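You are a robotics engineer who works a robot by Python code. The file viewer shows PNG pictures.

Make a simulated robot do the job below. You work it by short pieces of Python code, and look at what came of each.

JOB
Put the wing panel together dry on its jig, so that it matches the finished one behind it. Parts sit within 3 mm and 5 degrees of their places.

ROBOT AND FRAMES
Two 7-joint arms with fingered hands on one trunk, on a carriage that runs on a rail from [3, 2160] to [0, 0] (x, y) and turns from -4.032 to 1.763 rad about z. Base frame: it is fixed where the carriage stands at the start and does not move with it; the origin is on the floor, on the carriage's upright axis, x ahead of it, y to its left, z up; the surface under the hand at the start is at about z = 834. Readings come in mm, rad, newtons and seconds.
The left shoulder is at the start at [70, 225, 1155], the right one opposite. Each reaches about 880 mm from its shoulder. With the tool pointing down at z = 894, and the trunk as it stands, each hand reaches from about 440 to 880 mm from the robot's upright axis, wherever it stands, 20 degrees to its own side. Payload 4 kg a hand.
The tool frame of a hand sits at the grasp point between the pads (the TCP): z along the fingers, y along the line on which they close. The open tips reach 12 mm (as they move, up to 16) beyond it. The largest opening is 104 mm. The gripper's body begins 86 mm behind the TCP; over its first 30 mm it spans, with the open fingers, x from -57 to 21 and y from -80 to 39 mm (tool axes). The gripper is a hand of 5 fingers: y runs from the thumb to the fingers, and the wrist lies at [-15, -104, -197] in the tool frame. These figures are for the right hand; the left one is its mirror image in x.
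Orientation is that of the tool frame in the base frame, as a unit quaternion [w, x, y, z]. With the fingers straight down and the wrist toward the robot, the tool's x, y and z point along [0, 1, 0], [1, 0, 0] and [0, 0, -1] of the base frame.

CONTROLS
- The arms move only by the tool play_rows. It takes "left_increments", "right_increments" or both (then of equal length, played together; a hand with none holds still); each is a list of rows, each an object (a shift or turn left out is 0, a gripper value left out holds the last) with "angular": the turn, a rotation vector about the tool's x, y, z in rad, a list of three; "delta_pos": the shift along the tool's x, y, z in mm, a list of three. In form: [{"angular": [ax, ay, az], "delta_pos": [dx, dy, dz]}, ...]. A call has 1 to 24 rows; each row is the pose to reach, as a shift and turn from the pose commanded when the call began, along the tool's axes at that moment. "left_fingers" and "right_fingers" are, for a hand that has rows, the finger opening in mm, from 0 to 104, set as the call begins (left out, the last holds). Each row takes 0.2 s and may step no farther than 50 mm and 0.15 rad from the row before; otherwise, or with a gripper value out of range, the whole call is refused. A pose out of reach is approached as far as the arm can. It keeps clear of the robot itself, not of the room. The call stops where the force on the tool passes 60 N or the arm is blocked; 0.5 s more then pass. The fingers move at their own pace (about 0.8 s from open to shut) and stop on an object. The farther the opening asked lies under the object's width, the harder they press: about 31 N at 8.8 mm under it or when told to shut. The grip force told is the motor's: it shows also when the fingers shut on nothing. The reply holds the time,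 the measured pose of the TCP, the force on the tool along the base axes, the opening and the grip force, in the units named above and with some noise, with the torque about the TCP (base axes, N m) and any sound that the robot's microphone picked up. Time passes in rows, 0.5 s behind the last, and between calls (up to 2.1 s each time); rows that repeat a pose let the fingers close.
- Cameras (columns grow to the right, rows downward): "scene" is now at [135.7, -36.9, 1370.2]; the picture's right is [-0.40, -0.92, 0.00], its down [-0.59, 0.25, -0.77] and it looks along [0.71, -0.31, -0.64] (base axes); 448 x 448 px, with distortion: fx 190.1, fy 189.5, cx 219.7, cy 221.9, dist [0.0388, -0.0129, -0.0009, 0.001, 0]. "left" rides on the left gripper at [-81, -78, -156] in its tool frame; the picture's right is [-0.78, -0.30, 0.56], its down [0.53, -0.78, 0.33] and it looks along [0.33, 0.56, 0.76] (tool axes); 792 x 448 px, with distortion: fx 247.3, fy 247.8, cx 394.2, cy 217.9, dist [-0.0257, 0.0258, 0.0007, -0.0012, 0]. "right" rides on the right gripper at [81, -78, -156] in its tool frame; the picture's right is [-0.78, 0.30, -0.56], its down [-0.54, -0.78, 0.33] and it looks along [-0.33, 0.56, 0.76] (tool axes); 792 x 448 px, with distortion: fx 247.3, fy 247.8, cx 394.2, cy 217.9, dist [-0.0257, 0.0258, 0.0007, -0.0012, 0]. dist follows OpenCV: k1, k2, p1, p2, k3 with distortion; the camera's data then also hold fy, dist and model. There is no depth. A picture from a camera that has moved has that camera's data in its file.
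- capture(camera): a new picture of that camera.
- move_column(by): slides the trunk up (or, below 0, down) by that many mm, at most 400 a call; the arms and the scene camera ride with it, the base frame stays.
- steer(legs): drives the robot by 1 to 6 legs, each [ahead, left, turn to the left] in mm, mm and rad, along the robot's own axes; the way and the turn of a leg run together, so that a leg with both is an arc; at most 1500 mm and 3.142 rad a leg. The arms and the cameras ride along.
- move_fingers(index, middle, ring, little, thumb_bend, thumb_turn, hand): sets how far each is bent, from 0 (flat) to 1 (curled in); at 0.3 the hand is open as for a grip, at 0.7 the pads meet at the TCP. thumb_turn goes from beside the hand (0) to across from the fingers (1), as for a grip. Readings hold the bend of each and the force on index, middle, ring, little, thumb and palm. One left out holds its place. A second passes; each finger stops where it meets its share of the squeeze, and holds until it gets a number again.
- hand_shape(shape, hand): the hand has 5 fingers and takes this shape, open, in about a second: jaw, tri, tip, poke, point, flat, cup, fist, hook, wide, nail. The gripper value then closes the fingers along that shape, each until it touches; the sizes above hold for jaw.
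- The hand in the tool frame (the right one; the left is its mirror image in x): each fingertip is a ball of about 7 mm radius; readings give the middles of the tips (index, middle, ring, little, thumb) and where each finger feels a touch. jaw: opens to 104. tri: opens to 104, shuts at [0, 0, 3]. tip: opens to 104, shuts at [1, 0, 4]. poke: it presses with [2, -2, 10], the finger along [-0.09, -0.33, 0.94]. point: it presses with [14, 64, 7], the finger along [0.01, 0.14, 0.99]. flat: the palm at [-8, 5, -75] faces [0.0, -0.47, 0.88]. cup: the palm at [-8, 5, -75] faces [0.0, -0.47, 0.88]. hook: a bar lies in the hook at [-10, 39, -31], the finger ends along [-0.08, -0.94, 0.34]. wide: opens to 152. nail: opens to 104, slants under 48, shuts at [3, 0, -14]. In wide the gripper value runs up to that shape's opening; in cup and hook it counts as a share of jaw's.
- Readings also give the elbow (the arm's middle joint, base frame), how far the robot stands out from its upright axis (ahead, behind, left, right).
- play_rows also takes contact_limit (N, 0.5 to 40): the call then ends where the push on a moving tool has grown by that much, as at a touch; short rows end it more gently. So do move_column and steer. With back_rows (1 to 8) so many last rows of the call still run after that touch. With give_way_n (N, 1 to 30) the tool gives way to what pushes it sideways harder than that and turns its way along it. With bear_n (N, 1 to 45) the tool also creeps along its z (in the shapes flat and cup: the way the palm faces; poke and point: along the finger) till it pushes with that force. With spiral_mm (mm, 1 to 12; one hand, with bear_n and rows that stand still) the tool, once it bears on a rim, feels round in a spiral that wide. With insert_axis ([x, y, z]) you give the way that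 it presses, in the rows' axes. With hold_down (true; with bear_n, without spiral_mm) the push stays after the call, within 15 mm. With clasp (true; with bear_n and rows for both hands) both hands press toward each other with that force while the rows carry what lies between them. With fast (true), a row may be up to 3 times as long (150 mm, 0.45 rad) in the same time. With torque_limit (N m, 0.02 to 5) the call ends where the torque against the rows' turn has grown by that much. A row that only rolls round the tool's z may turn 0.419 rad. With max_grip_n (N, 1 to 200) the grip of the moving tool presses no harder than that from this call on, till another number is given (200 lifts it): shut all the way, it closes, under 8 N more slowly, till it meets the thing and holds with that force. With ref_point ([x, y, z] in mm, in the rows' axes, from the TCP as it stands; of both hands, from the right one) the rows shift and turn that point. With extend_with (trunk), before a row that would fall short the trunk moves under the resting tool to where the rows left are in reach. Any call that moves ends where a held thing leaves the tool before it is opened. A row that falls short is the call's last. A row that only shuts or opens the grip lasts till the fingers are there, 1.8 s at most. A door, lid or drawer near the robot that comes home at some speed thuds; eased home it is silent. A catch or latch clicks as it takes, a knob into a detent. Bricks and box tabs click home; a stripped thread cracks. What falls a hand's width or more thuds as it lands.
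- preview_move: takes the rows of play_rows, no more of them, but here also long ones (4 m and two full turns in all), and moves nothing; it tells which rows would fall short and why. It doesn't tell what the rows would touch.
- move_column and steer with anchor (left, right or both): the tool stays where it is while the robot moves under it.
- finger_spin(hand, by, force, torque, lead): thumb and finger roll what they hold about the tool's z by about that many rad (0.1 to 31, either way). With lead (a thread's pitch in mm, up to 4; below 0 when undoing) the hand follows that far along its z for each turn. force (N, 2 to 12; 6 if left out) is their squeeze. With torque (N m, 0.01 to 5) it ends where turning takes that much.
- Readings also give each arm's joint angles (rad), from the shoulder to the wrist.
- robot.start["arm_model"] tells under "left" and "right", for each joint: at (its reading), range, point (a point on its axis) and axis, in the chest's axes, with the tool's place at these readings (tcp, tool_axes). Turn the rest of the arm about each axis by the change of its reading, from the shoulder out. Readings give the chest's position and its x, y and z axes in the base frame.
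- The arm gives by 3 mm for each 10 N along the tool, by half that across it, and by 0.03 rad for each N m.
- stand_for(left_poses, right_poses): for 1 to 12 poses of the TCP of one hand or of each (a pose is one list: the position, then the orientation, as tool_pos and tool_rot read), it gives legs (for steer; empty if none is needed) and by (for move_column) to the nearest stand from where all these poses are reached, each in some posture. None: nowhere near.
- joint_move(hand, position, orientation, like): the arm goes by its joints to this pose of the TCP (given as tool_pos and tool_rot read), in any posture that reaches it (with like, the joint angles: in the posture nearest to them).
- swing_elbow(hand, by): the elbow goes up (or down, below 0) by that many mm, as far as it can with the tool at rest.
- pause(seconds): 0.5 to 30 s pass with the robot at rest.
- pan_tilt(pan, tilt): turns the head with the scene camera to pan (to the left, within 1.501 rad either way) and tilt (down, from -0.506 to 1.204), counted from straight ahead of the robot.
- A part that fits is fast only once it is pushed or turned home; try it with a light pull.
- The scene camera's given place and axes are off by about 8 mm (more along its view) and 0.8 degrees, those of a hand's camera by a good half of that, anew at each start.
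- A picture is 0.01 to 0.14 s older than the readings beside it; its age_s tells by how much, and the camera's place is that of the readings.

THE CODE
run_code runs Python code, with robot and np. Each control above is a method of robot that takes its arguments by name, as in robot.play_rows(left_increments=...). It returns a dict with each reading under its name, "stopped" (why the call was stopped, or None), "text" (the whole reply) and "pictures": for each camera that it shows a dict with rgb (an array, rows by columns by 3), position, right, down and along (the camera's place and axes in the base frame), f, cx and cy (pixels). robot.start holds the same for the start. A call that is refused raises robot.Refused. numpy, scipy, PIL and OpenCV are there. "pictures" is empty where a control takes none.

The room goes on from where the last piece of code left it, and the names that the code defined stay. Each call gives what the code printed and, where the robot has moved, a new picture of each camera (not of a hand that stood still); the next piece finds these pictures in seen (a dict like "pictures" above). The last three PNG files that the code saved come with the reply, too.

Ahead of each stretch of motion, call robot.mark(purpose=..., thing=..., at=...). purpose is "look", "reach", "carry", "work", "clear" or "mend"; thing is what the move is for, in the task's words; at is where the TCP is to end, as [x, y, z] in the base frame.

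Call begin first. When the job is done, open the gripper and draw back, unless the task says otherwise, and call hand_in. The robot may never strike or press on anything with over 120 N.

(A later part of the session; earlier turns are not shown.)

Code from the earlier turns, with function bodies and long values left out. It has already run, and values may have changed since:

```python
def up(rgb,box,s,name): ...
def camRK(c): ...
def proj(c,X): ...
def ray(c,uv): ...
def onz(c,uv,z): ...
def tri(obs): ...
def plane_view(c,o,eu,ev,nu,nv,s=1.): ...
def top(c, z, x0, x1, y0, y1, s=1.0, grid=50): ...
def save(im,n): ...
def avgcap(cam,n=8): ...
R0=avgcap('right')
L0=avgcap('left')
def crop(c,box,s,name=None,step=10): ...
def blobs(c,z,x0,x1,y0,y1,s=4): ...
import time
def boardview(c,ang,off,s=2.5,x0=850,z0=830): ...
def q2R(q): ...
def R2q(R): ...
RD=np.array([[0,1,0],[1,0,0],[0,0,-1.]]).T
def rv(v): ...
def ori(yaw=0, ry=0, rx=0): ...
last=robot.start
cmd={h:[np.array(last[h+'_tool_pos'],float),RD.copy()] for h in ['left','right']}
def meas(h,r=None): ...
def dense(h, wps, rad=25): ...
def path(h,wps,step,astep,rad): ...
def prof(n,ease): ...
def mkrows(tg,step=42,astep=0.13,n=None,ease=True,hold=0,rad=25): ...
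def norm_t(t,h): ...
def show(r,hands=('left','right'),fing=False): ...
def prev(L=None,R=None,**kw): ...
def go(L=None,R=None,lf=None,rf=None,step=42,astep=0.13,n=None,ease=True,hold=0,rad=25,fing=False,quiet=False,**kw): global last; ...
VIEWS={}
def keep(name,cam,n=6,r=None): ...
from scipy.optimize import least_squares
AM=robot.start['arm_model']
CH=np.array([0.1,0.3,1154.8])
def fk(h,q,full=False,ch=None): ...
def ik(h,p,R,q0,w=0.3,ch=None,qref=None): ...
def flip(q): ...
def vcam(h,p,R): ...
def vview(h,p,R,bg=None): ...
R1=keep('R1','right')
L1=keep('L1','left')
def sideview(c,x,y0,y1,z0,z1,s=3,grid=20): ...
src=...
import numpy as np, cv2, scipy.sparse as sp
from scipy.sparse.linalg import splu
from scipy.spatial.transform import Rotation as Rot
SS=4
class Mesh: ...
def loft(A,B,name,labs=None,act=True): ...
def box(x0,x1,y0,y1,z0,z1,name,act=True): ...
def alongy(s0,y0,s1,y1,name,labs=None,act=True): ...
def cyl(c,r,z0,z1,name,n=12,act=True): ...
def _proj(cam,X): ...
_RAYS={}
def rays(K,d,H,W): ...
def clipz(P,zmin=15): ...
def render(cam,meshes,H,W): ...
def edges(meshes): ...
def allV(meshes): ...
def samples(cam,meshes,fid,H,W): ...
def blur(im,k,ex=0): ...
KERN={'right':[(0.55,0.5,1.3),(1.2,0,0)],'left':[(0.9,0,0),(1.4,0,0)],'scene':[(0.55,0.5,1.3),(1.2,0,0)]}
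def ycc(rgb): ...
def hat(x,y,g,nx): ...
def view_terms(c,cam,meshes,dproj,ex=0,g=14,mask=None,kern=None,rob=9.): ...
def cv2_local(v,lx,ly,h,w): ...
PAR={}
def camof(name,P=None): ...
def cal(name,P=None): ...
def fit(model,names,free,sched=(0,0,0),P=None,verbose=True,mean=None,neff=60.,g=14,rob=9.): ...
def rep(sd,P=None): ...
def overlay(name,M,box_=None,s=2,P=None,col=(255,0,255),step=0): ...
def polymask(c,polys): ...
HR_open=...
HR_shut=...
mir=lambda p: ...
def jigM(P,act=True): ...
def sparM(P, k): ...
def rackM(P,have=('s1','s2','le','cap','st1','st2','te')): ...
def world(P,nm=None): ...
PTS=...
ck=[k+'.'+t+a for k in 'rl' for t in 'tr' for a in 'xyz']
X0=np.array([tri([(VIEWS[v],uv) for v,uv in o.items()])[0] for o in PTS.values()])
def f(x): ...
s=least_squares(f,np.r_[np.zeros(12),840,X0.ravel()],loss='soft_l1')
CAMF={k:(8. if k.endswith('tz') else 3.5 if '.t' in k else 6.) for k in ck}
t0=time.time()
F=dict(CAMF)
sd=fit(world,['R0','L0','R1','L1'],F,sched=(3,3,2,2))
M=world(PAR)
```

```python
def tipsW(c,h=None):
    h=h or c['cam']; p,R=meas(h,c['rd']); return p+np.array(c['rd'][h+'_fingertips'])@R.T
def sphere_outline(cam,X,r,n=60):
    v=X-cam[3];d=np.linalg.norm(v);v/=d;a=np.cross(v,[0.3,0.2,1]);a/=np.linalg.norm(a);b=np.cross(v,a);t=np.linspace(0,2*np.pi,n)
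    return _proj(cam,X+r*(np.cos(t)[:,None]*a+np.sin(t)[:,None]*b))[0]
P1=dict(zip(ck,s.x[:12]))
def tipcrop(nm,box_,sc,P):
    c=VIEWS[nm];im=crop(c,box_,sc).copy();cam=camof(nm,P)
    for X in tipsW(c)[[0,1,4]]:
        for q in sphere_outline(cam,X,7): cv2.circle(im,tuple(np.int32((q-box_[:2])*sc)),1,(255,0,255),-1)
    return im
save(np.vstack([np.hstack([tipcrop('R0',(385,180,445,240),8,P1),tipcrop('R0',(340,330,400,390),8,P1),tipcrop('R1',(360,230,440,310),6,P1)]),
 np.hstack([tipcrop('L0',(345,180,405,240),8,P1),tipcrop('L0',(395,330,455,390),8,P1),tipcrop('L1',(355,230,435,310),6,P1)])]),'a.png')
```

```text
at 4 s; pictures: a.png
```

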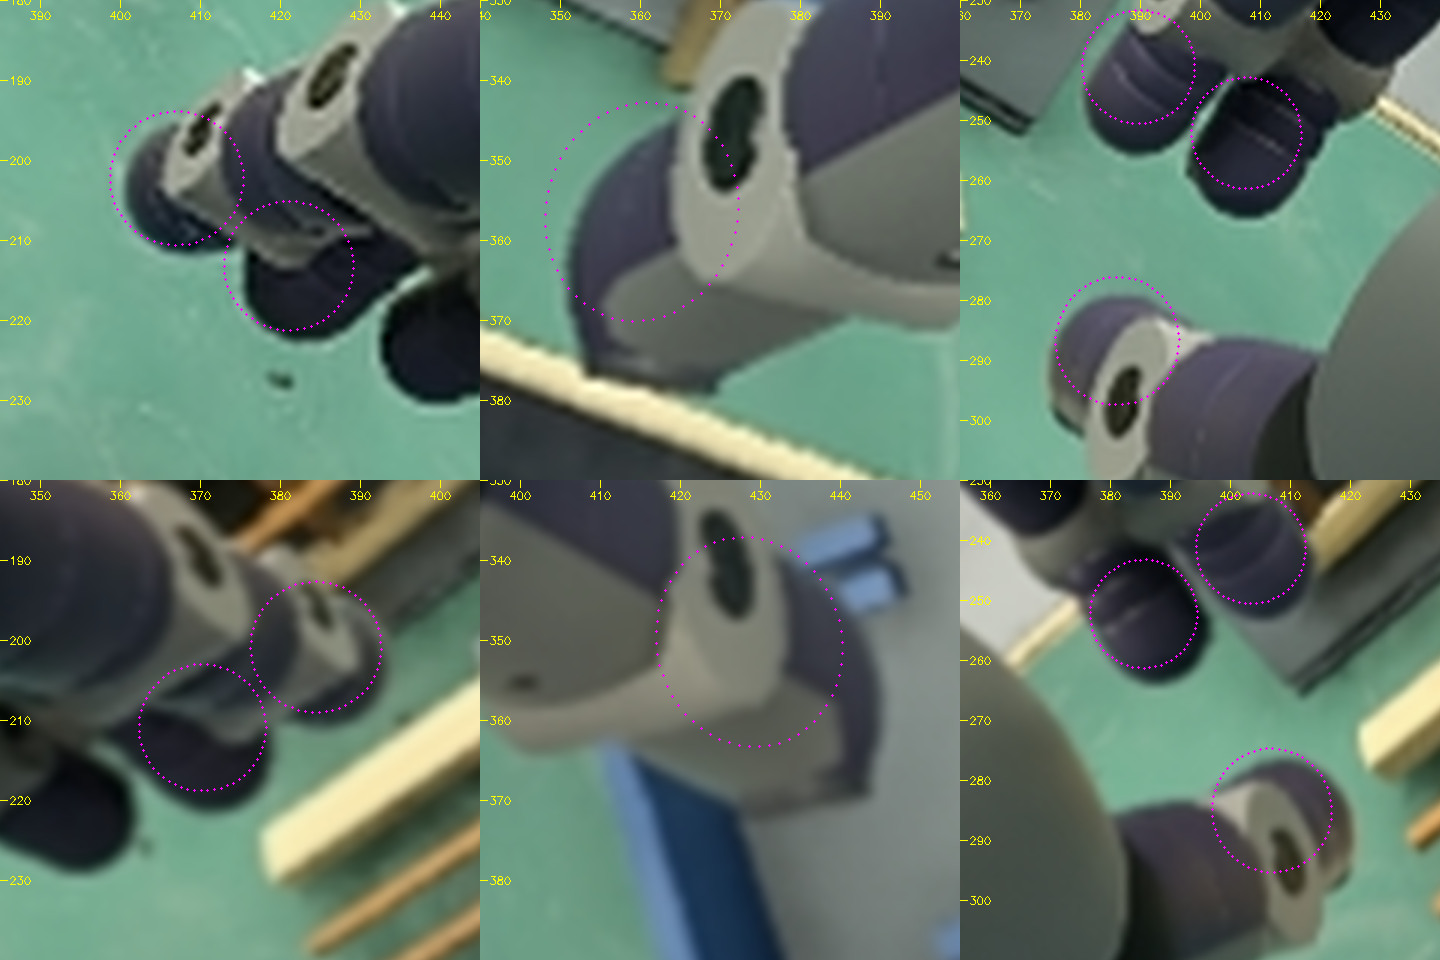

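```python
import inspect
def fit(model,names,free,sched=(0,0,0),P=None,verbose=True,mean=None,neff=60.,g=14,rob=9.,extra=None):
    P=PAR if P is None else P
    keys=list(free); sig=np.array([free[k] for k in keys]); 
    for k in keys: P.setdefault(k,0.)
    mu=np.array([(mean or {}).get(k,0. if ('.t' in k or '.r' in k) else P[k]) for k in keys])
    for ex in sched:
        Hs=np.zeros((len(keys),)*2);gs=np.zeros(len(keys));info=[]; cache={}
        for nm in names:
            ck_=nm if getattr(model,'perview',False) else 0
            if ck_ not in cache:
                M=model(P,nm); V=allV(M); dV={}
                for k in keys:
                    if '.t' in k or '.r' in k: continue
                    Q=dict(P);Q[k]+=0.02; d_=allV(model(Q,nm))-V
                    if np.abs(d_).max()>0: dV[k]=d_
                cache[ck_]=(M,V,dV)
            M,V,dV=cache[ck_]; cam=camof(nm,P)
            def dproj(S):
                pt=lambda V: V[S['a']]*(1-S['t'][:,None])+V[S['b']]*S['t'][:,None]
                X=pt(V);u0,_=_proj(cam,X); out=np.zeros((len(X),len(keys)))
                for j,k in enumerate(keys):
                    if k in dV: u,_=_proj(cam,X+pt(dV[k]))
                    elif '.' in k and k.split('.')[0] in (nm,VIEWS[nm]['cam'][0]):
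                        Q=dict(P);Q[k]+=0.02; u,_=_proj(camof(nm,Q),X)
                    else: continue
                    out[:,j]=((u-u0)*S['n']).sum(1)/0.02
                return out
            T=view_terms(VIEWS[nm],cam,M,dproj,ex,g=g,mask=VIEWS[nm].get('mask'),rob=rob)
            if T is None: continue
            w=1/(neff*16.)*(1+ex)**2; Hs+=T['H']*w;gs+=T['g']*w; info.append((nm,T['n'],round(float(T['rms'][0]),1))); VIEWS[nm]['_T']=T
        if extra:
            r0=extra(P);J=np.zeros((len(r0),len(keys)))
            for j,k in enumerate(keys):
                Q=dict(P);Q[k]+=0.02;J[:,j]=(extra(Q)-r0)/0.02
            Hs+=J.T@J;gs-=J.T@r0
        x=np.array([P[k] for k in keys]); A=Hs+np.diag(1/sig**2)
        dx=np.linalg.solve(A,gs-(x-mu)/sig**2)
        for k,v in zip(keys,x+dx): P[k]=float(v)
        if verbose is True or (verbose==2 and ex==sched[-1]): print(ex,info,'max step',keys[np.abs(dx).argmax()],round(float(np.abs(dx).max()),2))
    sd=np.sqrt(np.diag(np.linalg.inv(A)))
    return dict(zip(keys,sd))
MT={'right':np.array([80.6,-78.2,-156.]),'left':np.array([-80.6,-77.6,-156.])}
MA={'right':np.array([[-0.775,0.2975,-0.5572],[-0.5362,-0.7762,0.3317],[-0.3338,0.5559,0.7613]]),'left':np.array([[-0.7757,-0.297,0.556],[0.535,-0.7765,0.333],[0.333,0.5555,0.7616]])}
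for h in MA:
    u_,s_,vt_=np.linalg.svd(MA[h]);MA[h]=u_@vt_
def toolpose(nm,P=None):
    # hand pose implied by the picture's own camera data (+ that view's small correction)
    P=PAR if P is None else P; c=VIEWS[nm];h=c['cam']
    if '_RK' not in c: c['_RK']=camRK(c)
    Rc,K,d,p=c['_RK']; g=lambda pre: np.array([P.get(pre+a,0.) for a in 'xyz'])
    R=rv(g(nm+'.r')*1e-3)@Rc.T@MA[h]
    return p+g(nm+'.t')-R@MT[h],R
TIPOBS={'R1':{0:(390,246.2),1:(408,257),4:(385.7,289.9)},'L1':{0:(403.8,244),1:(387.2,255),4:(410,287)},'R0':{0:(409,203.3),1:(423.5,214.2)},'L0':{0:(384.5,202.5),1:(371,213.3)}}
def tipres(P):
    r=[]
    for nm,o in TIPOBS.items():
        c=VIEWS[nm];p,R=toolpose(nm,P);T=p+np.array(c['rd'][c['cam']+'_fingertips'])@R.T
        r.append(((_proj(camof(nm,P),T[list(o)])[0]-np.array(list(o.values())))/1.0).ravel())
    return np.concatenate(r)
def VN(names,t=0.5,r=1.0): return {nm+'.'+a+b:(t if a=='t' else r) for nm in names for a in 'tr' for b in 'xyz'}
VS=['R0','L0','R1','L1']
F=dict(CAMF); F.update(VN(VS))
F.update({k:20. for k in 'zt zp jy st xm xr xle xte px0 px1 wi pyR wx0 wx1 zr xs1 xs2 xst1 xst2 xcap lex0 lex1 tex0 tex1 rx0 rx1 ry rs sL sy1 sy2 yst yle yte'.split()})
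F.update({k:3. for k in 'wh ww bl bh bw sw rw hw hh hl h1r h1t h2r h2t stw sth capw caph lehr leht tehr teht teh1 len0 lexm sr sle ste jyaw ryaw'.split()})
F.update(pit=1.,bg=.7,bc=.7,bcz=.7,ts=.7,slw=.7,slc=.5,sf1=.1,sf2=.1,lefm=.1)
t0=time.time()
sd=fit(world,VS,F,sched=(1.5,1.5,1,1,0.5,0,0),extra=tipres,neff=200)
rep(sd);print(time.time()-t0,tipres(PAR).round(1))
```

```text
1.5 [('R0', 41685, 4.5), ('L0', 46454, 4.3), ('R1', 67029, 5.8), ('L1', 70613, 5.7)] max step l.ty 9.95
1.5 [('R0', 41851, 4.4), ('L0', 46110, 4.1), ('R1', 66630, 5.2), ('L1', 70355, 5.0)] max step caph 1.03
1 [('R0', 39373, 5.3), ('L0', 43111, 4.8), ('R1', 63087, 5.9), ('L1', 67169, 5.6)] max step rx1 2.57
1 [('R0', 39160, 5.2), ('L0', 42906, 4.7), ('R1', 62834, 5.4), ('L1', 66902, 5.3)] max step lexm 0.96
0.5 [('R0', 36266, 6.8), ('L0', 39613, 5.5), ('R1', 57849, 6.5), ('L1', 62662, 6.1)] max step rx1 1.61
0 [('R0', 32272, 7.7), ('L0', 34454, 5.9), ('R1', 48743, 6.9), ('L1', 52899, 6.4)] max step lexm 0.93
0 [('R0', 32186, 7.6), ('L0', 34390, 5.9), ('R1', 48516, 6.6), ('L1', 52688, 6.1)] max step len0 0.51
r.tx -1.84(0.43), r.ty -0.71(0.45), r.tz 16.51(0.87), r.rx -2.54(1.59), r.ry 3.53(1.39), r.rz -4.35(1.11), l.tx -1.26(0.46), l.ty -0.20(0.44), l.tz 10.37(0.84), l.rx 3.01(1.53), l.ry 4.30(1.60), l.rz -1.66(1.18), R0.tx -0.36(0.43), R0.ty 0.03(0.43), R0.tz 0.01(0.44), R0.rx 0.12(0.84), R0.ry -0.98(0.80), R0.rz 0.07(0.74), L0.tx -0.06(0.41), L0.ty 0.03(0.43), L0.tz -0.36(0.43), L0.rx 0.24(0.85), L0.ry -0.02(0.82), L0.rz -0.65(0.76), R1.tx 0.55(0.40), R1.ty 0.00(0.40), R1.tz 0.08(0.42), R1.rx 0.12(0.79), R1.ry 0.88(0.81), R1.rz -0.07(0.77), L1.tx -0.07(0.42), L1.ty -0.07(0.43), L1.tz 0.29(0.42), L1.rx -0.48(0.82), L1.ry 0.05(0.84), L1.rz 0.66(0.79), zt 820.34(1.12), zp 833.87(1.18), jy -70.95(0.48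), st 199.57(0.46), xm 440.11(0.76), xr 506.30(0.80), xle 381.50(0.80), xte 571.63(0.90), px0 350.99(0.75), px1 618.87(0.94), wi 249.50(0.54), pyR 274.26(1.86), wx0 365.37(0.95), wx1 604.89(0.90), zr 833.61(1.05), xs1 649.13(0.90), xs2 674.19(0.93), xst1 751.52(1.07), xst2 775.56(1.13), xcap 727.36(1.03), lex0 693.14(0.96), lex1 706.10(1.05), tex0 800.09(1.18), tex1 825.85(1.27), rx0 635.22(0.88), rx1 838.31(1.34), ry -70.64(0.47), rs 149.28(0.32), sL 248.31(0.55), sy1 -70.84(0.45), sy2 -70.73(0.46), yst -70.46(0.62), yle -70.96(0.62), yte -72.00(0.68), wh 37.32(0.38), ww 8.23(0.34), bl 19.58(0.34), bh 8.02(0.44), bw 7.32(0.23), sw 7.64(0.38), rw 22.86(0.19), hw 5.34(0.21), hh 5.58(0.42), hl 20.88(0.58), h1r 27.09(0.39), h1t 15.10(0.37), h2r 13.76(0.27), h2t 13.82(0.28), stw 4.99(0.08), sth 4.02(0.13), capw 7.82(0.19), caph 5.26(0.22), lehr 20.45(0.57), leht 11.85(0.57), tehr 9.39(0.16), teht 6.03(0.16), teh1 0.50(0.27), len0 8.52(0.23), lexm -0.75(0.49), sr 57.82(0.92), sle -41.29(1.79), ste 92.50(1.21), jyaw 0.14(1.28), ryaw -0.16(1.29), pit 49.86(0.11), bg 2.91(0.31), bc 1.24(0.24), bcz 3.26(0.64), ts 3.02(0.09), slw 4.33(0.32), slc 0.17(0.20), sf1 0.35(0.03), sf2 0.54(0.04), lefm 0.89(0.04)
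92.10149574279785 [-0.3 -1.  -0.1 -0.8  0.6  2.   1.  -0.5 -0.4 -0.5 -1.5  0.8  0.  -0.1 -0.3 -0.   0.8  0.4  0.1 -0.3]
at 4 s; pictures: none, as the robot has not moved
```

```python
M=world(PAR)
A=[overlay('L1',M,(440,388,560,448),6),overlay('R1',M,(290,388,410,448),6)]
B=[overlay('L0',M,(672,135,792,260),6),overlay('R0',M,(240,215,360,340),6)]
save(np.vstack([np.hstack(A),np.hstack(B)]),'a.png')
A=[overlay('L1',M,(410,260,530,380),6),overlay('R1',M,(250,250,370,370),6)]
save(np.hstack(A),'b.png')
```

```text
at 4 s; pictures: a.png, b.png
```

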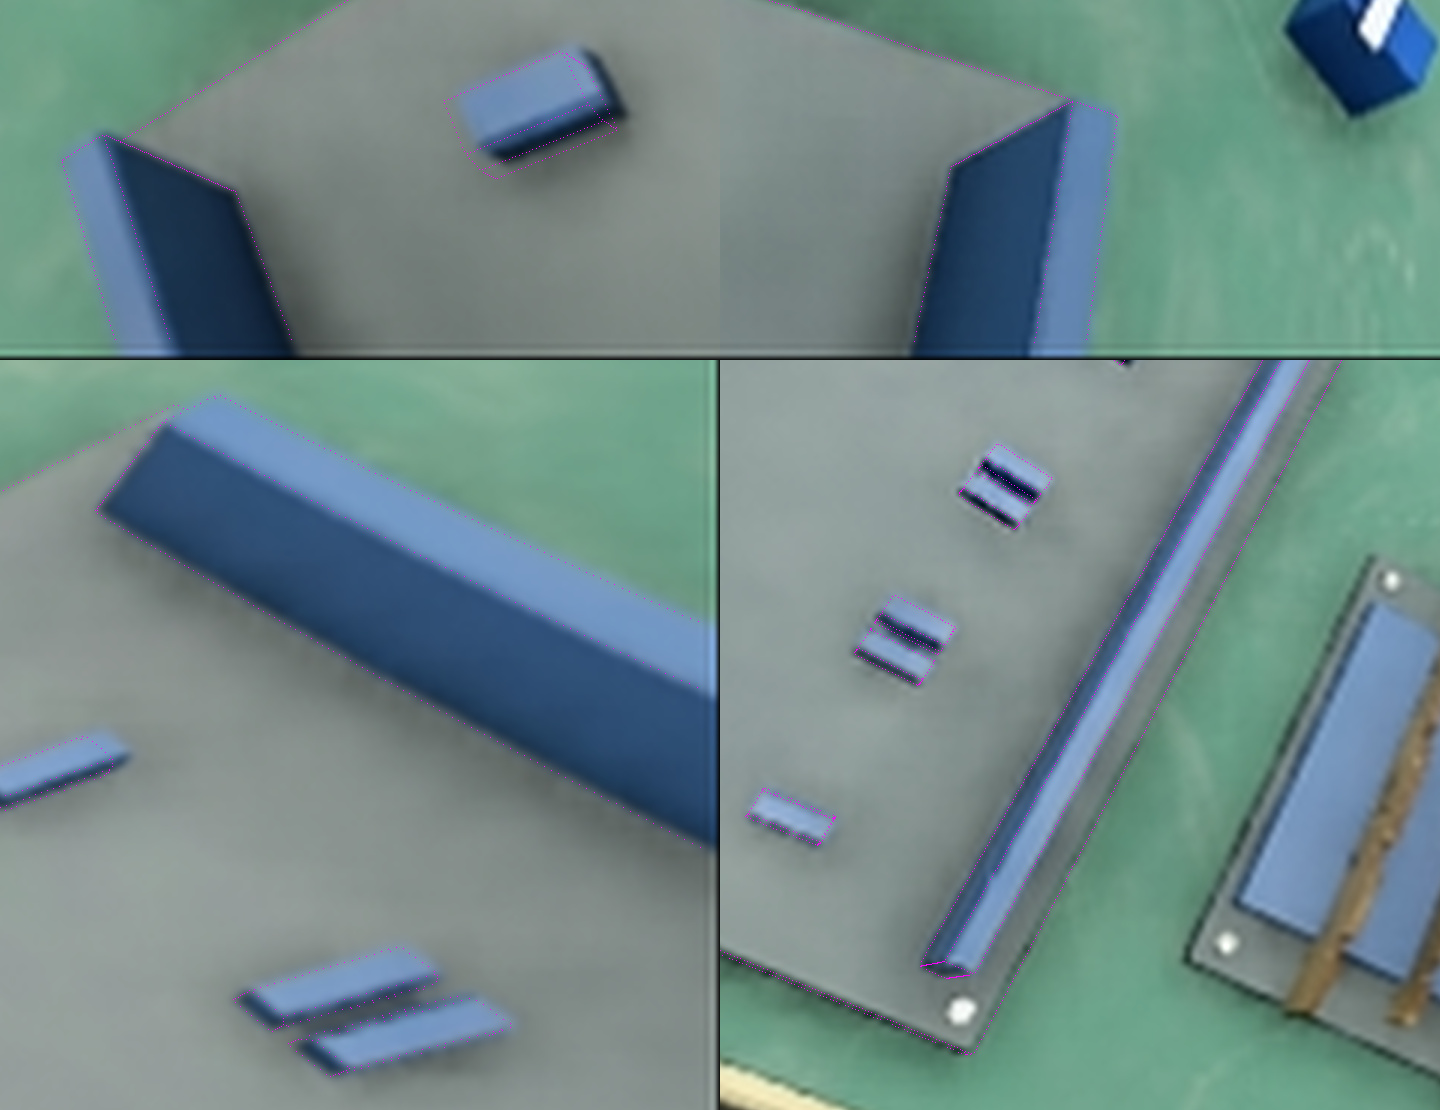

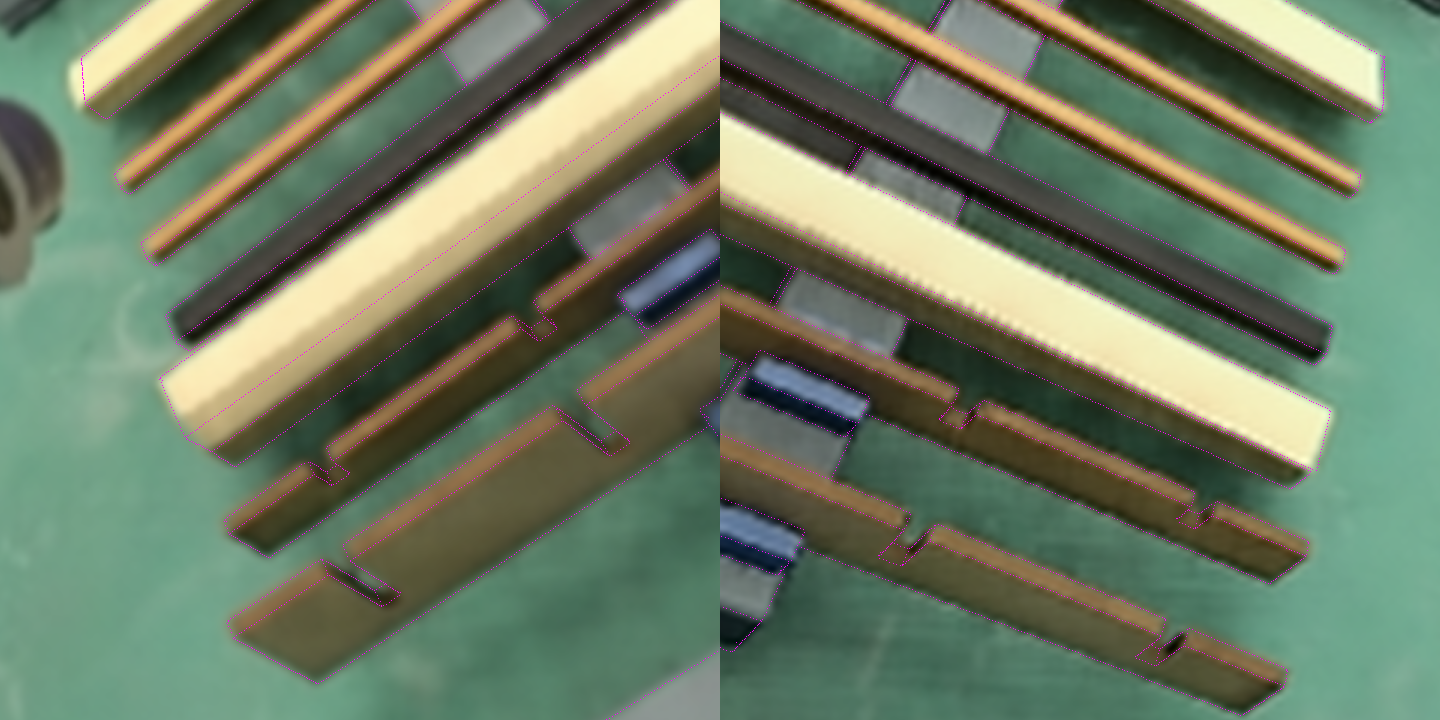

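```python
robot.mark(purpose='reach',thing='main spar',at=[649,-171,885])
r=go(L=([649.5,79,888],RD),R=([650,-172,884],RD),lf=10,rf=10,fing=True)
def snap(tag,hands=('left','right'),n=5,mask=None):
    out=[]
    for h in hands:
        nm=h[0].upper()+tag; c=keep(nm,h,n); hp=mask or HR_shut
        c['mask']=polymask(c,[hp if h=='right' else mir(hp)]); c['cmd']=(cmd[h][0].copy(),cmd[h][1].copy()); out.append(nm)
        p,R=toolpose(nm); print(nm,'cam-tcp',p.round(1),'-cmd',(p-cmd[h][0]).round(1),'rot',(Rot.from_matrix(R@cmd[h][1].T).as_rotvec()*1000).round(1),'-read',(p-meas(h)[0]).round(1))
    return out
snap('2')
M=world(PAR)
save(np.vstack([overlay('R2',M,(0,0,792,448),1.8),overlay('L2',M,(0,0,792,448),1.8)]),'a.png')
```

```text
t 5.9 stopped: None
  left pos [648.7  81.5 895.2] err [-0.8  2.5  7.2] rerr(mrad) [  0.  -28.3 -11.3] F [0.2, -0.1, -0.5] T [0.02, -0.02, 0.01] gap 10.7 grip 0.1
    ff [0.0, 0.1, 0.1, 0.0, 0.0, 0.0] tips [[-7.9, 11.8, 4.6], [9.2, 12.2, 3.7], [25.5, -7.6, -55.1], [36.1, -8.6, -60.9], [0.1, -13.4, 3.2]]
  right pos [ 646.7 -182.5  902.9] err [ -3.3 -10.5  18.9] rerr(mrad) [ -2.8 -62.2  -2.8] F [-0.1, -0.9, -0.5] T [0.01, -0.03, -0.01] gap 10.9 grip 0.0
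    ff [0.0, 0.0, 0.0, 0.0, 0.0, 0.0] tips [[8.1, 12.3, 3.5], [-7.5, 12.2, 3.8], [-25.1, -6.8, -55.3], [-36.9, -7.9, -60.6], [0.6, -12.9, 2.7]]
   right hand out of reach, approached as far as the arm can : row 5 (row 5: joint 1, 2 at its end (1 is at the shoulder); short by 10.0 mm and 0.035 rad)
   left joints allow a turn about the tool's z of : [0.698, -2.094]
   right joints allow a turn about the tool's z of : [0.0, -0.349]
L2 cam-tcp [649.9  79.6 895.6] -cmd [0.4 0.6 7.6] rot [  1.6 -30.  -10.5] -read [ 1.2 -1.9  0.4]
R2 cam-tcp [ 647.4 -183.3  901.7] -cmd [ -2.6 -11.3  17.7] rot [ -3.3 -61.1  -2.9] -read [ 0.7 -0.8 -1.2]
at 6 s; pictures: scene, right, left, a.png
```

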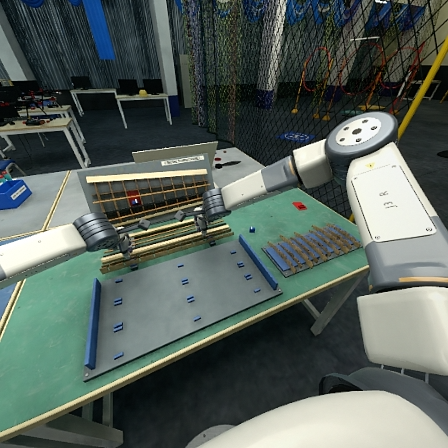

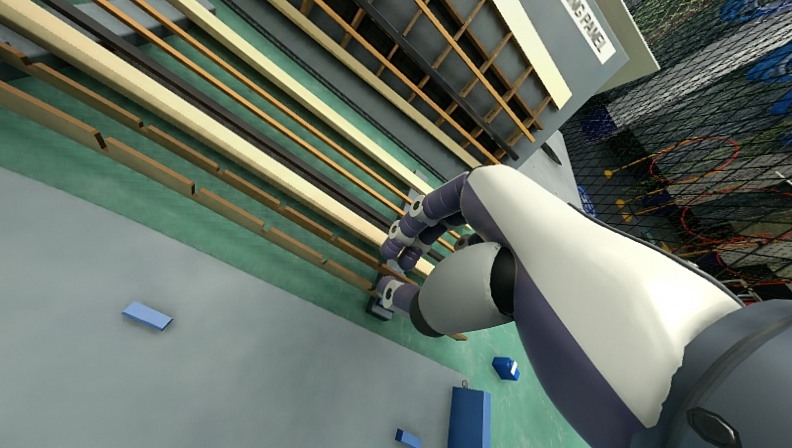

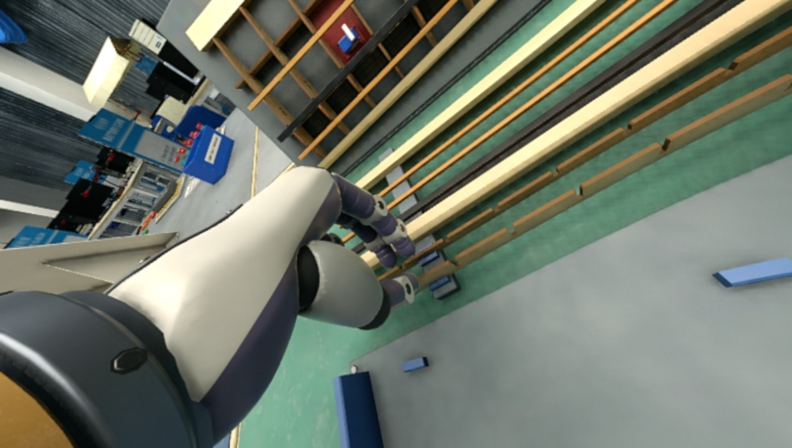

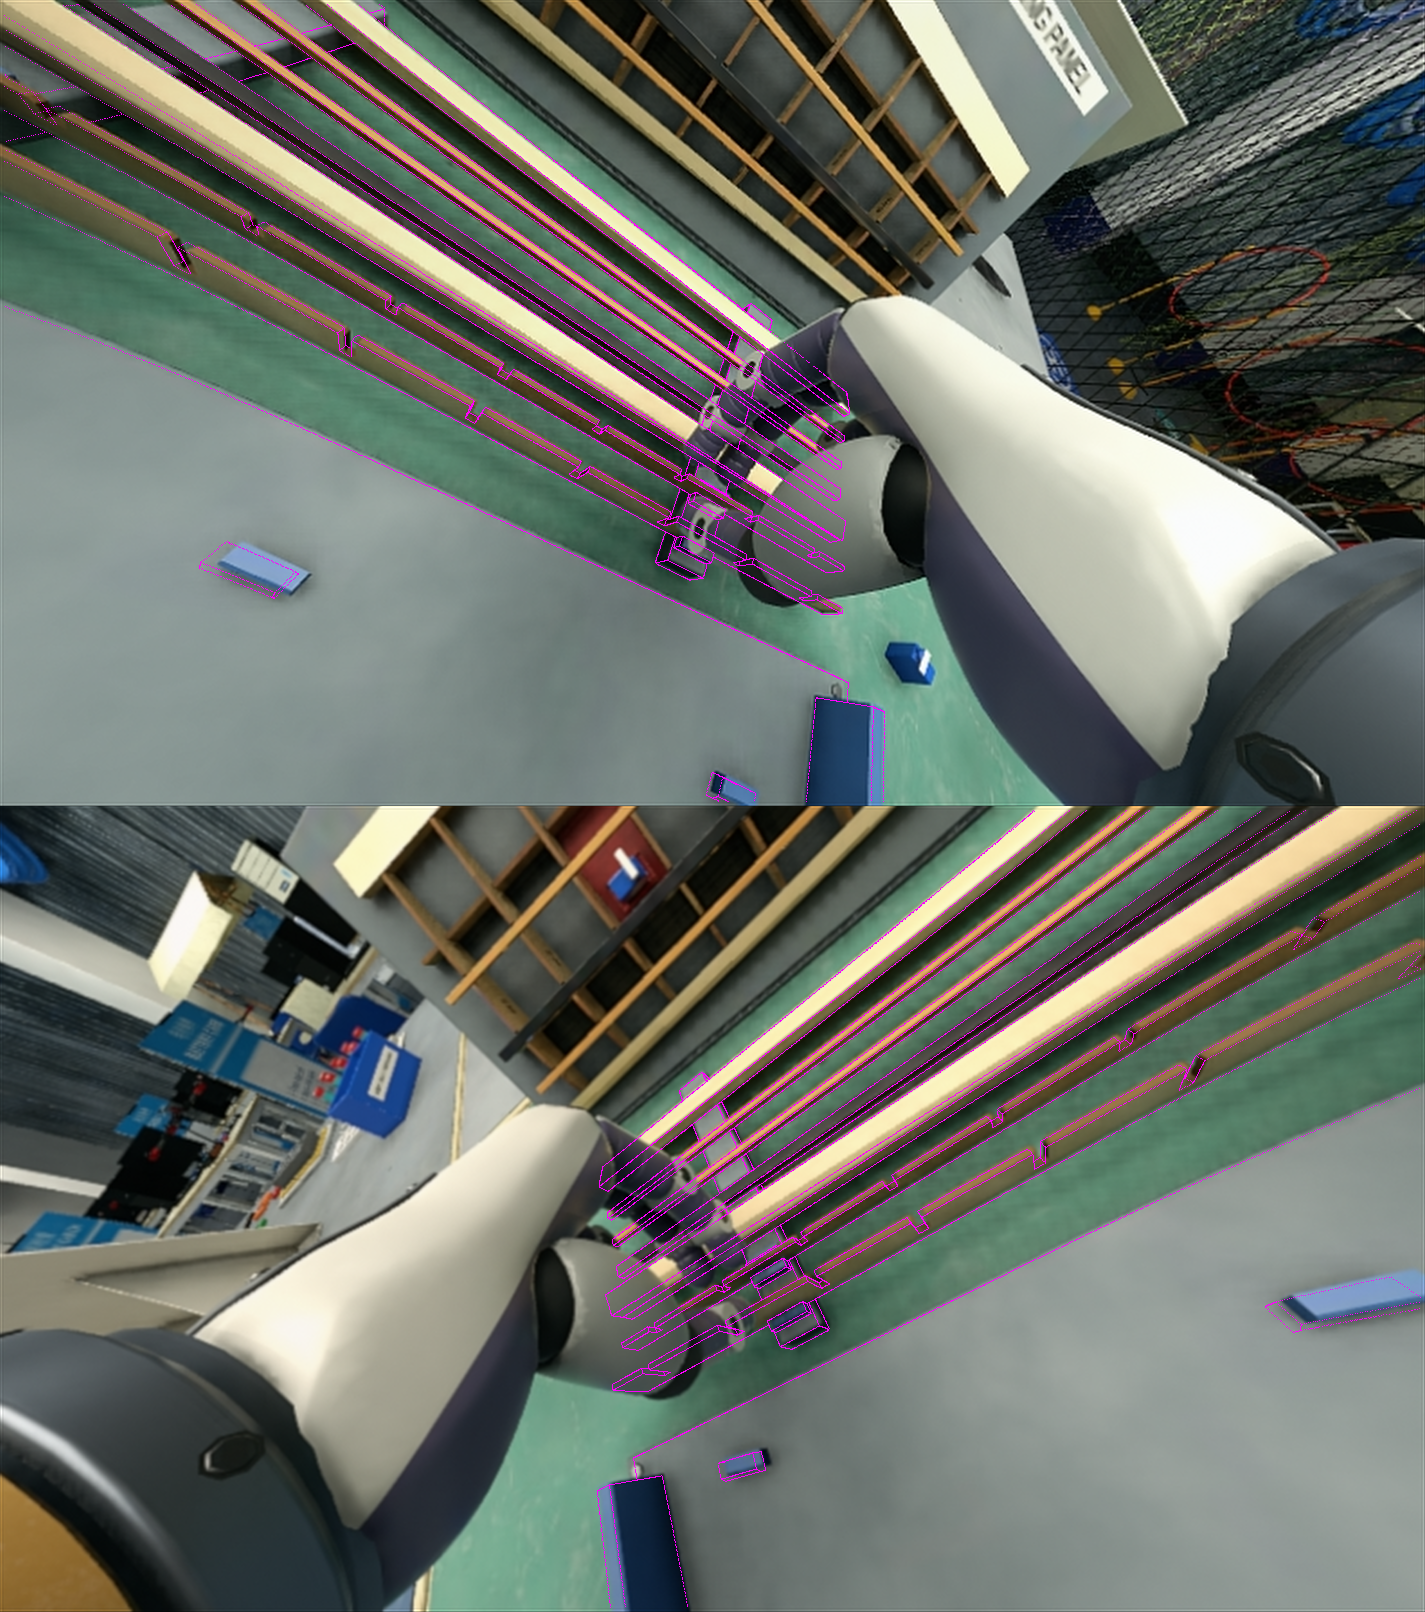

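```python
print(last['right_joint angles'],last['left_joint angles'],last['right_elbow'],last['left_elbow'])
def ikb(h,p,R,q0,head=0,dz=0,best=True):
    Rh=rv([0,0,np.radians(head)]); p2=Rh.T@np.asarray(p,float); R2=Rh.T@R; ch=CH+[0,0,dz]
    rg=np.array(AM[h]['range'])
    def f(q):
        a,B=fk(h,q,ch=ch); m=np.minimum(q-rg[:,0],rg[:,1]-q)
        return np.r_[a-p2,200*Rot.from_matrix(B@R2.T).as_rotvec(),1.5*np.exp(-3*m)]
    s=least_squares(f,np.clip(q0,rg[:,0]+.02,rg[:,1]-.02),bounds=(rg[:,0]+.001,rg[:,1]-.001))
    q=s.x; m=np.minimum(q-rg[:,0],rg[:,1]-q)
    return q,np.linalg.norm(s.fun[:6]),m.min(),int(m.argmin())+1,Rh@fk(h,q,True,ch)[2][3]
qA=np.array([1.3,0.6,-1.5,1.7,-2.3,1.3,-1.5])
for head,dz in [(0,0),(0,100),(20,0),(30,0),(30,100),(40,60),(40,150)]:
    out=[]
    for p in [(460,-740,850),(460,-430,850),(480,-296,850),(480,-70,850),(480,154,850),(690,-700,840)]:
        q,e,m,j,el=ikb('right',p,ori(-90),qA,head,dz); out.append('%4.1f m%.2f j%d'%(e,m,j))
    print(head,dz,out)
for p in [(649,-171,850),(812,-171,840),(440,-171,850),(388,-171,845),(388,-221,845)]:
    q,e,m,j,el=ikb('right',p,RD,np.array([1.3,0.6,-1.5,1.7,-2.3,1.3,-2.0])); print(p,q.round(2),round(e,1),round(m,2),j,el.round())
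for p in [(649,79,850),(812,79,840),(440,79,850),(378,79,845)]:
    q,e,m,j,el=ikb('left',p,RD,np.array([1.3,0.6,-1.5,1.7,-2.3,1.3,-2.0])); print(p,q.round(2),round(e,1),round(m,2),j,el.round())
```

```text
[-1.148, 2.571, 0.768, 1.702, -2.117, 0.714, -1.648] [1.508, 0.501, -1.676, 1.592, -2.276, 1.169, -1.876] [344.8, -395.8, 1262.6] [379.8, 370.4, 1134.3]
0 0 [' 0.0 m0.68 j5', ' 0.0 m0.32 j6', ' 0.0 m0.33 j6', ' 0.0 m0.36 j6', '19.4 m0.00 j2', '41.9 m0.09 j4']
0 100 [' 0.0 m0.70 j5', ' 0.0 m0.46 j6', ' 0.0 m0.39 j6', ' 0.0 m0.36 j6', '27.1 m0.00 j2', '61.4 m0.09 j4']
20 0 [' 0.0 m0.67 j2', ' 0.0 m0.36 j4', ' 0.0 m0.17 j6', ' 0.0 m0.33 j6', ' 0.0 m0.28 j6', '14.3 m0.09 j4']
30 0 [' 0.0 m0.58 j2', ' 0.0 m0.32 j4', ' 0.0 m0.23 j4', ' 0.0 m0.29 j6', ' 0.0 m0.32 j6', '10.1 m0.09 j4']
30 100 [' 0.0 m0.83 j2', ' 0.0 m0.47 j4', ' 0.0 m0.39 j6', ' 0.0 m0.36 j6', ' 0.0 m0.35 j6', '29.3 m0.09 j4']
40 60 [' 0.0 m0.57 j5', ' 0.0 m0.39 j4', ' 0.0 m0.26 j4', ' 0.0 m0.29 j6', ' 0.0 m0.36 j6', '22.9 m0.09 j4']
40 150 [' 0.0 m0.31 j5', ' 0.0 m0.52 j5', ' 0.0 m0.46 j4', ' 0.0 m0.40 j6', ' 0.0 m0.41 j6', '46.9 m0.09 j4']
(649, -171, 850) [ 1.5   0.68 -1.78  1.6  -2.26  0.99 -1.94] 0.0 0.6 5 [ 346. -423. 1130.]
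(812, -171, 840) [ 1.43  0.18 -1.76  0.5  -1.73  0.75 -2.67] 0.0 0.33 7 [ 404. -266. 1105.]
(440, -171, 850) [ 1.47  0.96 -1.88  2.36 -2.57  1.32 -1.52] 0.0 0.15 4 [ 280. -492. 1127.]
(388, -171, 845) [ 1.44  0.98 -1.95  2.51 -2.67  1.41 -1.42] 0.0 0.01 4 [ 272. -497. 1121.]
(388, -221, 845) [ 0.83  1.21 -1.29  2.51 -2.68  1.36 -1.78] 1.2 0.0 4 [ 175. -536. 1066.]
(649, 79, 850) [ 1.53  0.45 -1.83  1.53 -2.26  1.06 -1.79] 0.0 0.61 5 [ 384.  357. 1136.]
(812, 79, 840) [ 1.4  -0.11 -1.67  0.19 -1.78  0.78 -2.71] 0.5 0.15 4 [ 401.  169. 1095.]
(440, 79, 850) [ 1.62  0.57 -2.02  2.27 -2.47  1.4  -1.23] 0.0 0.24 4 [ 367.  393. 1159.]
(378, 79, 845) [ 1.64  0.49 -2.11  2.43 -2.52  1.51 -1.02] 0.0 0.08 4 [ 378.  371. 1165.]
at 6 s; pictures: none, as the robot has not moved
```

```python
qnow=np.array(last['right_joint angles'])
for pa,pb in [((600,-260,1000),(640,-200,980)),((520,-330,1030),(620,-230,1000)),((480,-380,1030),(620,-260,1000))]:
    qa,e=ik('right',np.array(pa,float),RD,qnow); qb,e2,m,j,el=ikb('right',pb,RD,np.array([1.5,0.68,-1.78,1.6,-2.26,0.99,-1.94]))
    print(pa,qa.round(2),round(e,1),pb,qb.round(2))
    print([tuple(int(v) for v in fk('right',qa+(qb-qa)*t)[0]) for t in np.linspace(0,1,9)])
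cmd['right']=list(meas('right'));cmd['left']=list(meas('left'))
prev(R=([520,-330,1030],RD))
```

```text
(600, -260, 1000) [-0.88  2.29  0.77  1.85 -1.79  0.83 -2.07] 0.0 (640, -200, 980) [ 1.72  0.79 -1.71  1.7  -2.01  1.15 -2.11]
[(600, -259, 999), (584, -410, 1038), (542, -508, 1032), (515, -541, 988), (520, -510, 936), (553, -432, 906), (590, -336, 907), (619, -250, 935), (640, -199, 980)]
(520, -330, 1030) [-0.72  1.9   0.82  2.07 -1.79  1.05 -2.28] 0.0 (620, -230, 1000) [ 1.76  0.89 -1.69  1.78 -1.97  1.17 -2.16]
[(520, -329, 1029), (510, -401, 1027), (501, -437, 1007), (505, -436, 979), (523, -402, 955), (550, -348, 945), (576, -290, 950), (598, -245, 969), (620, -229, 999)]
(480, -380, 1030) [-0.8   1.64  1.01  2.12 -1.8   1.2  -2.48] 0.0 (620, -260, 1000) [ 1.75  0.96 -1.69  1.77 -1.96  1.15 -2.24]
[(480, -379, 1029), (478, -412, 1015), (483, -421, 993), (498, -405, 970), (522, -370, 955), (548, -324, 951), (573, -282, 957), (597, -257, 973), (620, -259, 999)]
8 rows: every row is in reach
right fingertips at the last pose, as now bent (base frame): [[534.0, -325.0, 1024.0], [534.0, -341.0, 1024.0], [515.0, -358.0, 1083.0], [514.0, -370.0, 1089.0], [509.0, -333.0, 1025.0]]
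at 6 s; pictures: scene
```

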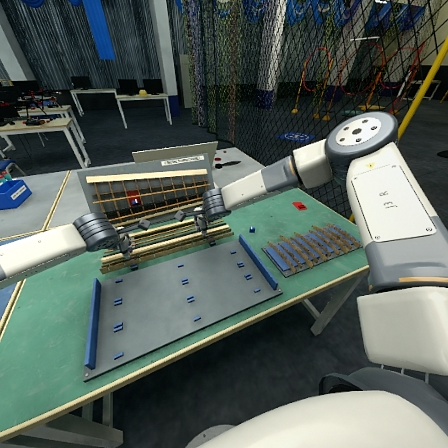

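```python
robot.mark(purpose='mend',thing='right arm posture for the main spar',at=[630,-205,990])
r=go(R=[([640,-190,950],RD),([530,-320,1040],RD)]); print(r['right_joint angles'])
qb,e=ik('right',np.array([630,-205,990.]),RD,np.array([1.25,0.9,-1.2,1.7,-2.2,1.2,-2.3])); print(qb)
qa=np.array(r['right_joint angles']); print([tuple(int(v) for v in fk('right',qa+(qb-qa)*t)[0]) for t in np.linspace(0,1,9)])
def jm(h,p,R,like):
    global last
    r=robot.joint_move(hand=h,position=[float(v) for v in p],orientation=R2q(R),like=[float(v) for v in like]); last=r
    cmd[h]=[np.array(p,float),R.copy()]; show(r,[h]); print(r[h+'_joint angles']); return r
r=jm('right',[630,-205,990],RD,qb)
```

```text
t 8.1 stopped: None
  right pos [ 530.5 -322.5 1037.2] err [ 0.5 -2.5 -2.8] rerr(mrad) [8.5 0.  8.5] F [-0.1, 0.8, 0.1] T [-0.05, -0.03, -0.02] gap 10.9 grip 0.1
   right joints allow a turn about the tool's z of : [2.443, -0.349]
[-0.585, 2.018, 0.641, 2.026, -1.716, 0.944, -2.265]
[ 1.373  0.791 -1.204  1.739 -2.176  1.404 -2.252]
[(531, -321, 1038), (522, -405, 1040), (509, -455, 1021), (507, -468, 989), (521, -446, 957), (548, -397, 938), (579, -332, 938), (607, -264, 956), (630, -205, 989)]
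t 12.5 stopped: None
  right pos [ 630.  -205.5  990.8] err [ 0.  -0.5  0.8] rerr(mrad) [1.4 4.2 0. ] F [-1.5, 0.1, 0.2] T [0.0, 0.01, 0.01] gap 10.9 grip 0.1
[1.363, 0.789, -1.197, 1.737, -2.18, 1.405, -2.257]
at 12 s; pictures: scene, right
```

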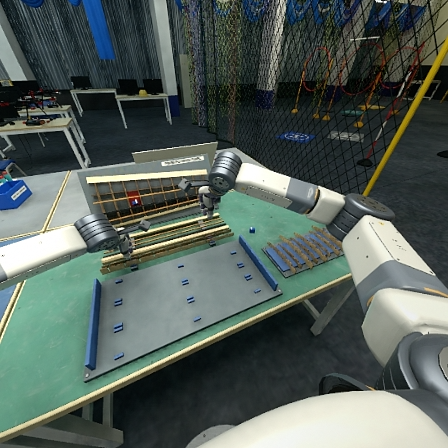

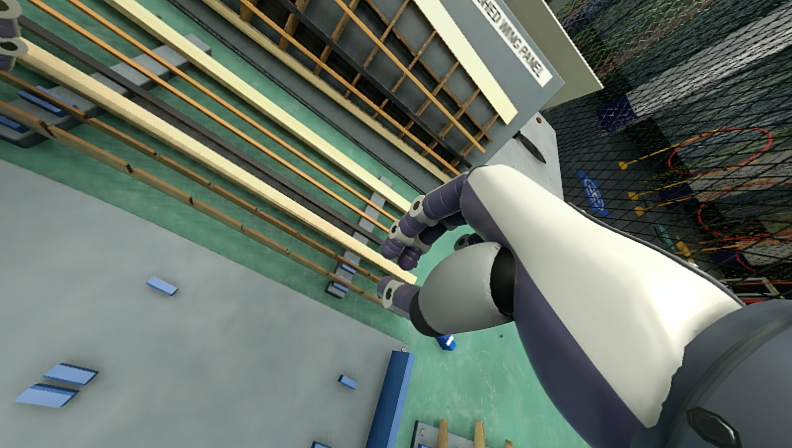

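```python
snap('3',['right']); VIEWS['R3']['mask'][0:80,0:40]=0
_go=go
def go(L=None,R=None,check=True,**kw):
    if check:
        tg={h:norm_t(t,h) for h,t in [('left',L),('right',R)] if t is not None}
        rows,poses=mkrows(tg,**{k:v for k,v in kw.items() if k in ('step','astep','n','ease','hold','rad')})
        t=robot.preview_move(**{h+'_increments':rows[h] for h in rows})['text']
        if 'every row is in reach' not in t: print(t); raise RuntimeError('not in reach')
    r=_go(L=L,R=R,**kw)
    if any('out of reach' in k for k in r):
        for h,t in [('left',L),('right',R)]:
            if t is not None: cmd[h]=list(meas(h))
    return r
robot.mark(purpose='reach',thing='main spar',at=[649,-171,875])
r=go(L=([649.1,79,879],RD),R=([649.1,-171,876],RD))
snap('4')
```

```text
R3 cam-tcp [ 631.3 -205.   989.6] -cmd [ 1.3 -0.  -0.4] rot [ 1.1  3.6 -0. ] -read [ 1.3  0.5 -1.2]
t 13.5 stopped: None
  left pos [649.5  77.7 878.7] err [ 0.4 -1.3 -0.3] rerr(mrad) [ 1.4 -1.4  0. ] F [-0.4, -0.4, 0.5] T [0.04, 0.01, 0.0] gap 10.7 grip 0.0
  right pos [ 646.5 -170.8  877.5] err [-2.6  0.2  1.5] rerr(mrad) [2.8 2.8 0. ] F [1.0, 0.4, -0.2] T [-0.02, -0.01, 0.02] gap 10.9 grip 0.1
   left joints allow a turn about the tool's z of : [0.698, -1.92]
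   right joints allow a turn about the tool's z of : [2.269, -0.524]
L4 cam-tcp [650.5  78.5 879.4] -cmd [ 1.4 -0.5  0.4] rot [ 3.3 -0.6  1.2] -read [1.  0.8 0.7]
R4 cam-tcp [ 649.3 -170.8  876.5] -cmd [0.2 0.2 0.5] rot [ 2.2  2.6 -1.5] -read [ 2.8  0.  -1. ]
at 14 s; pictures: scene, right, left
```

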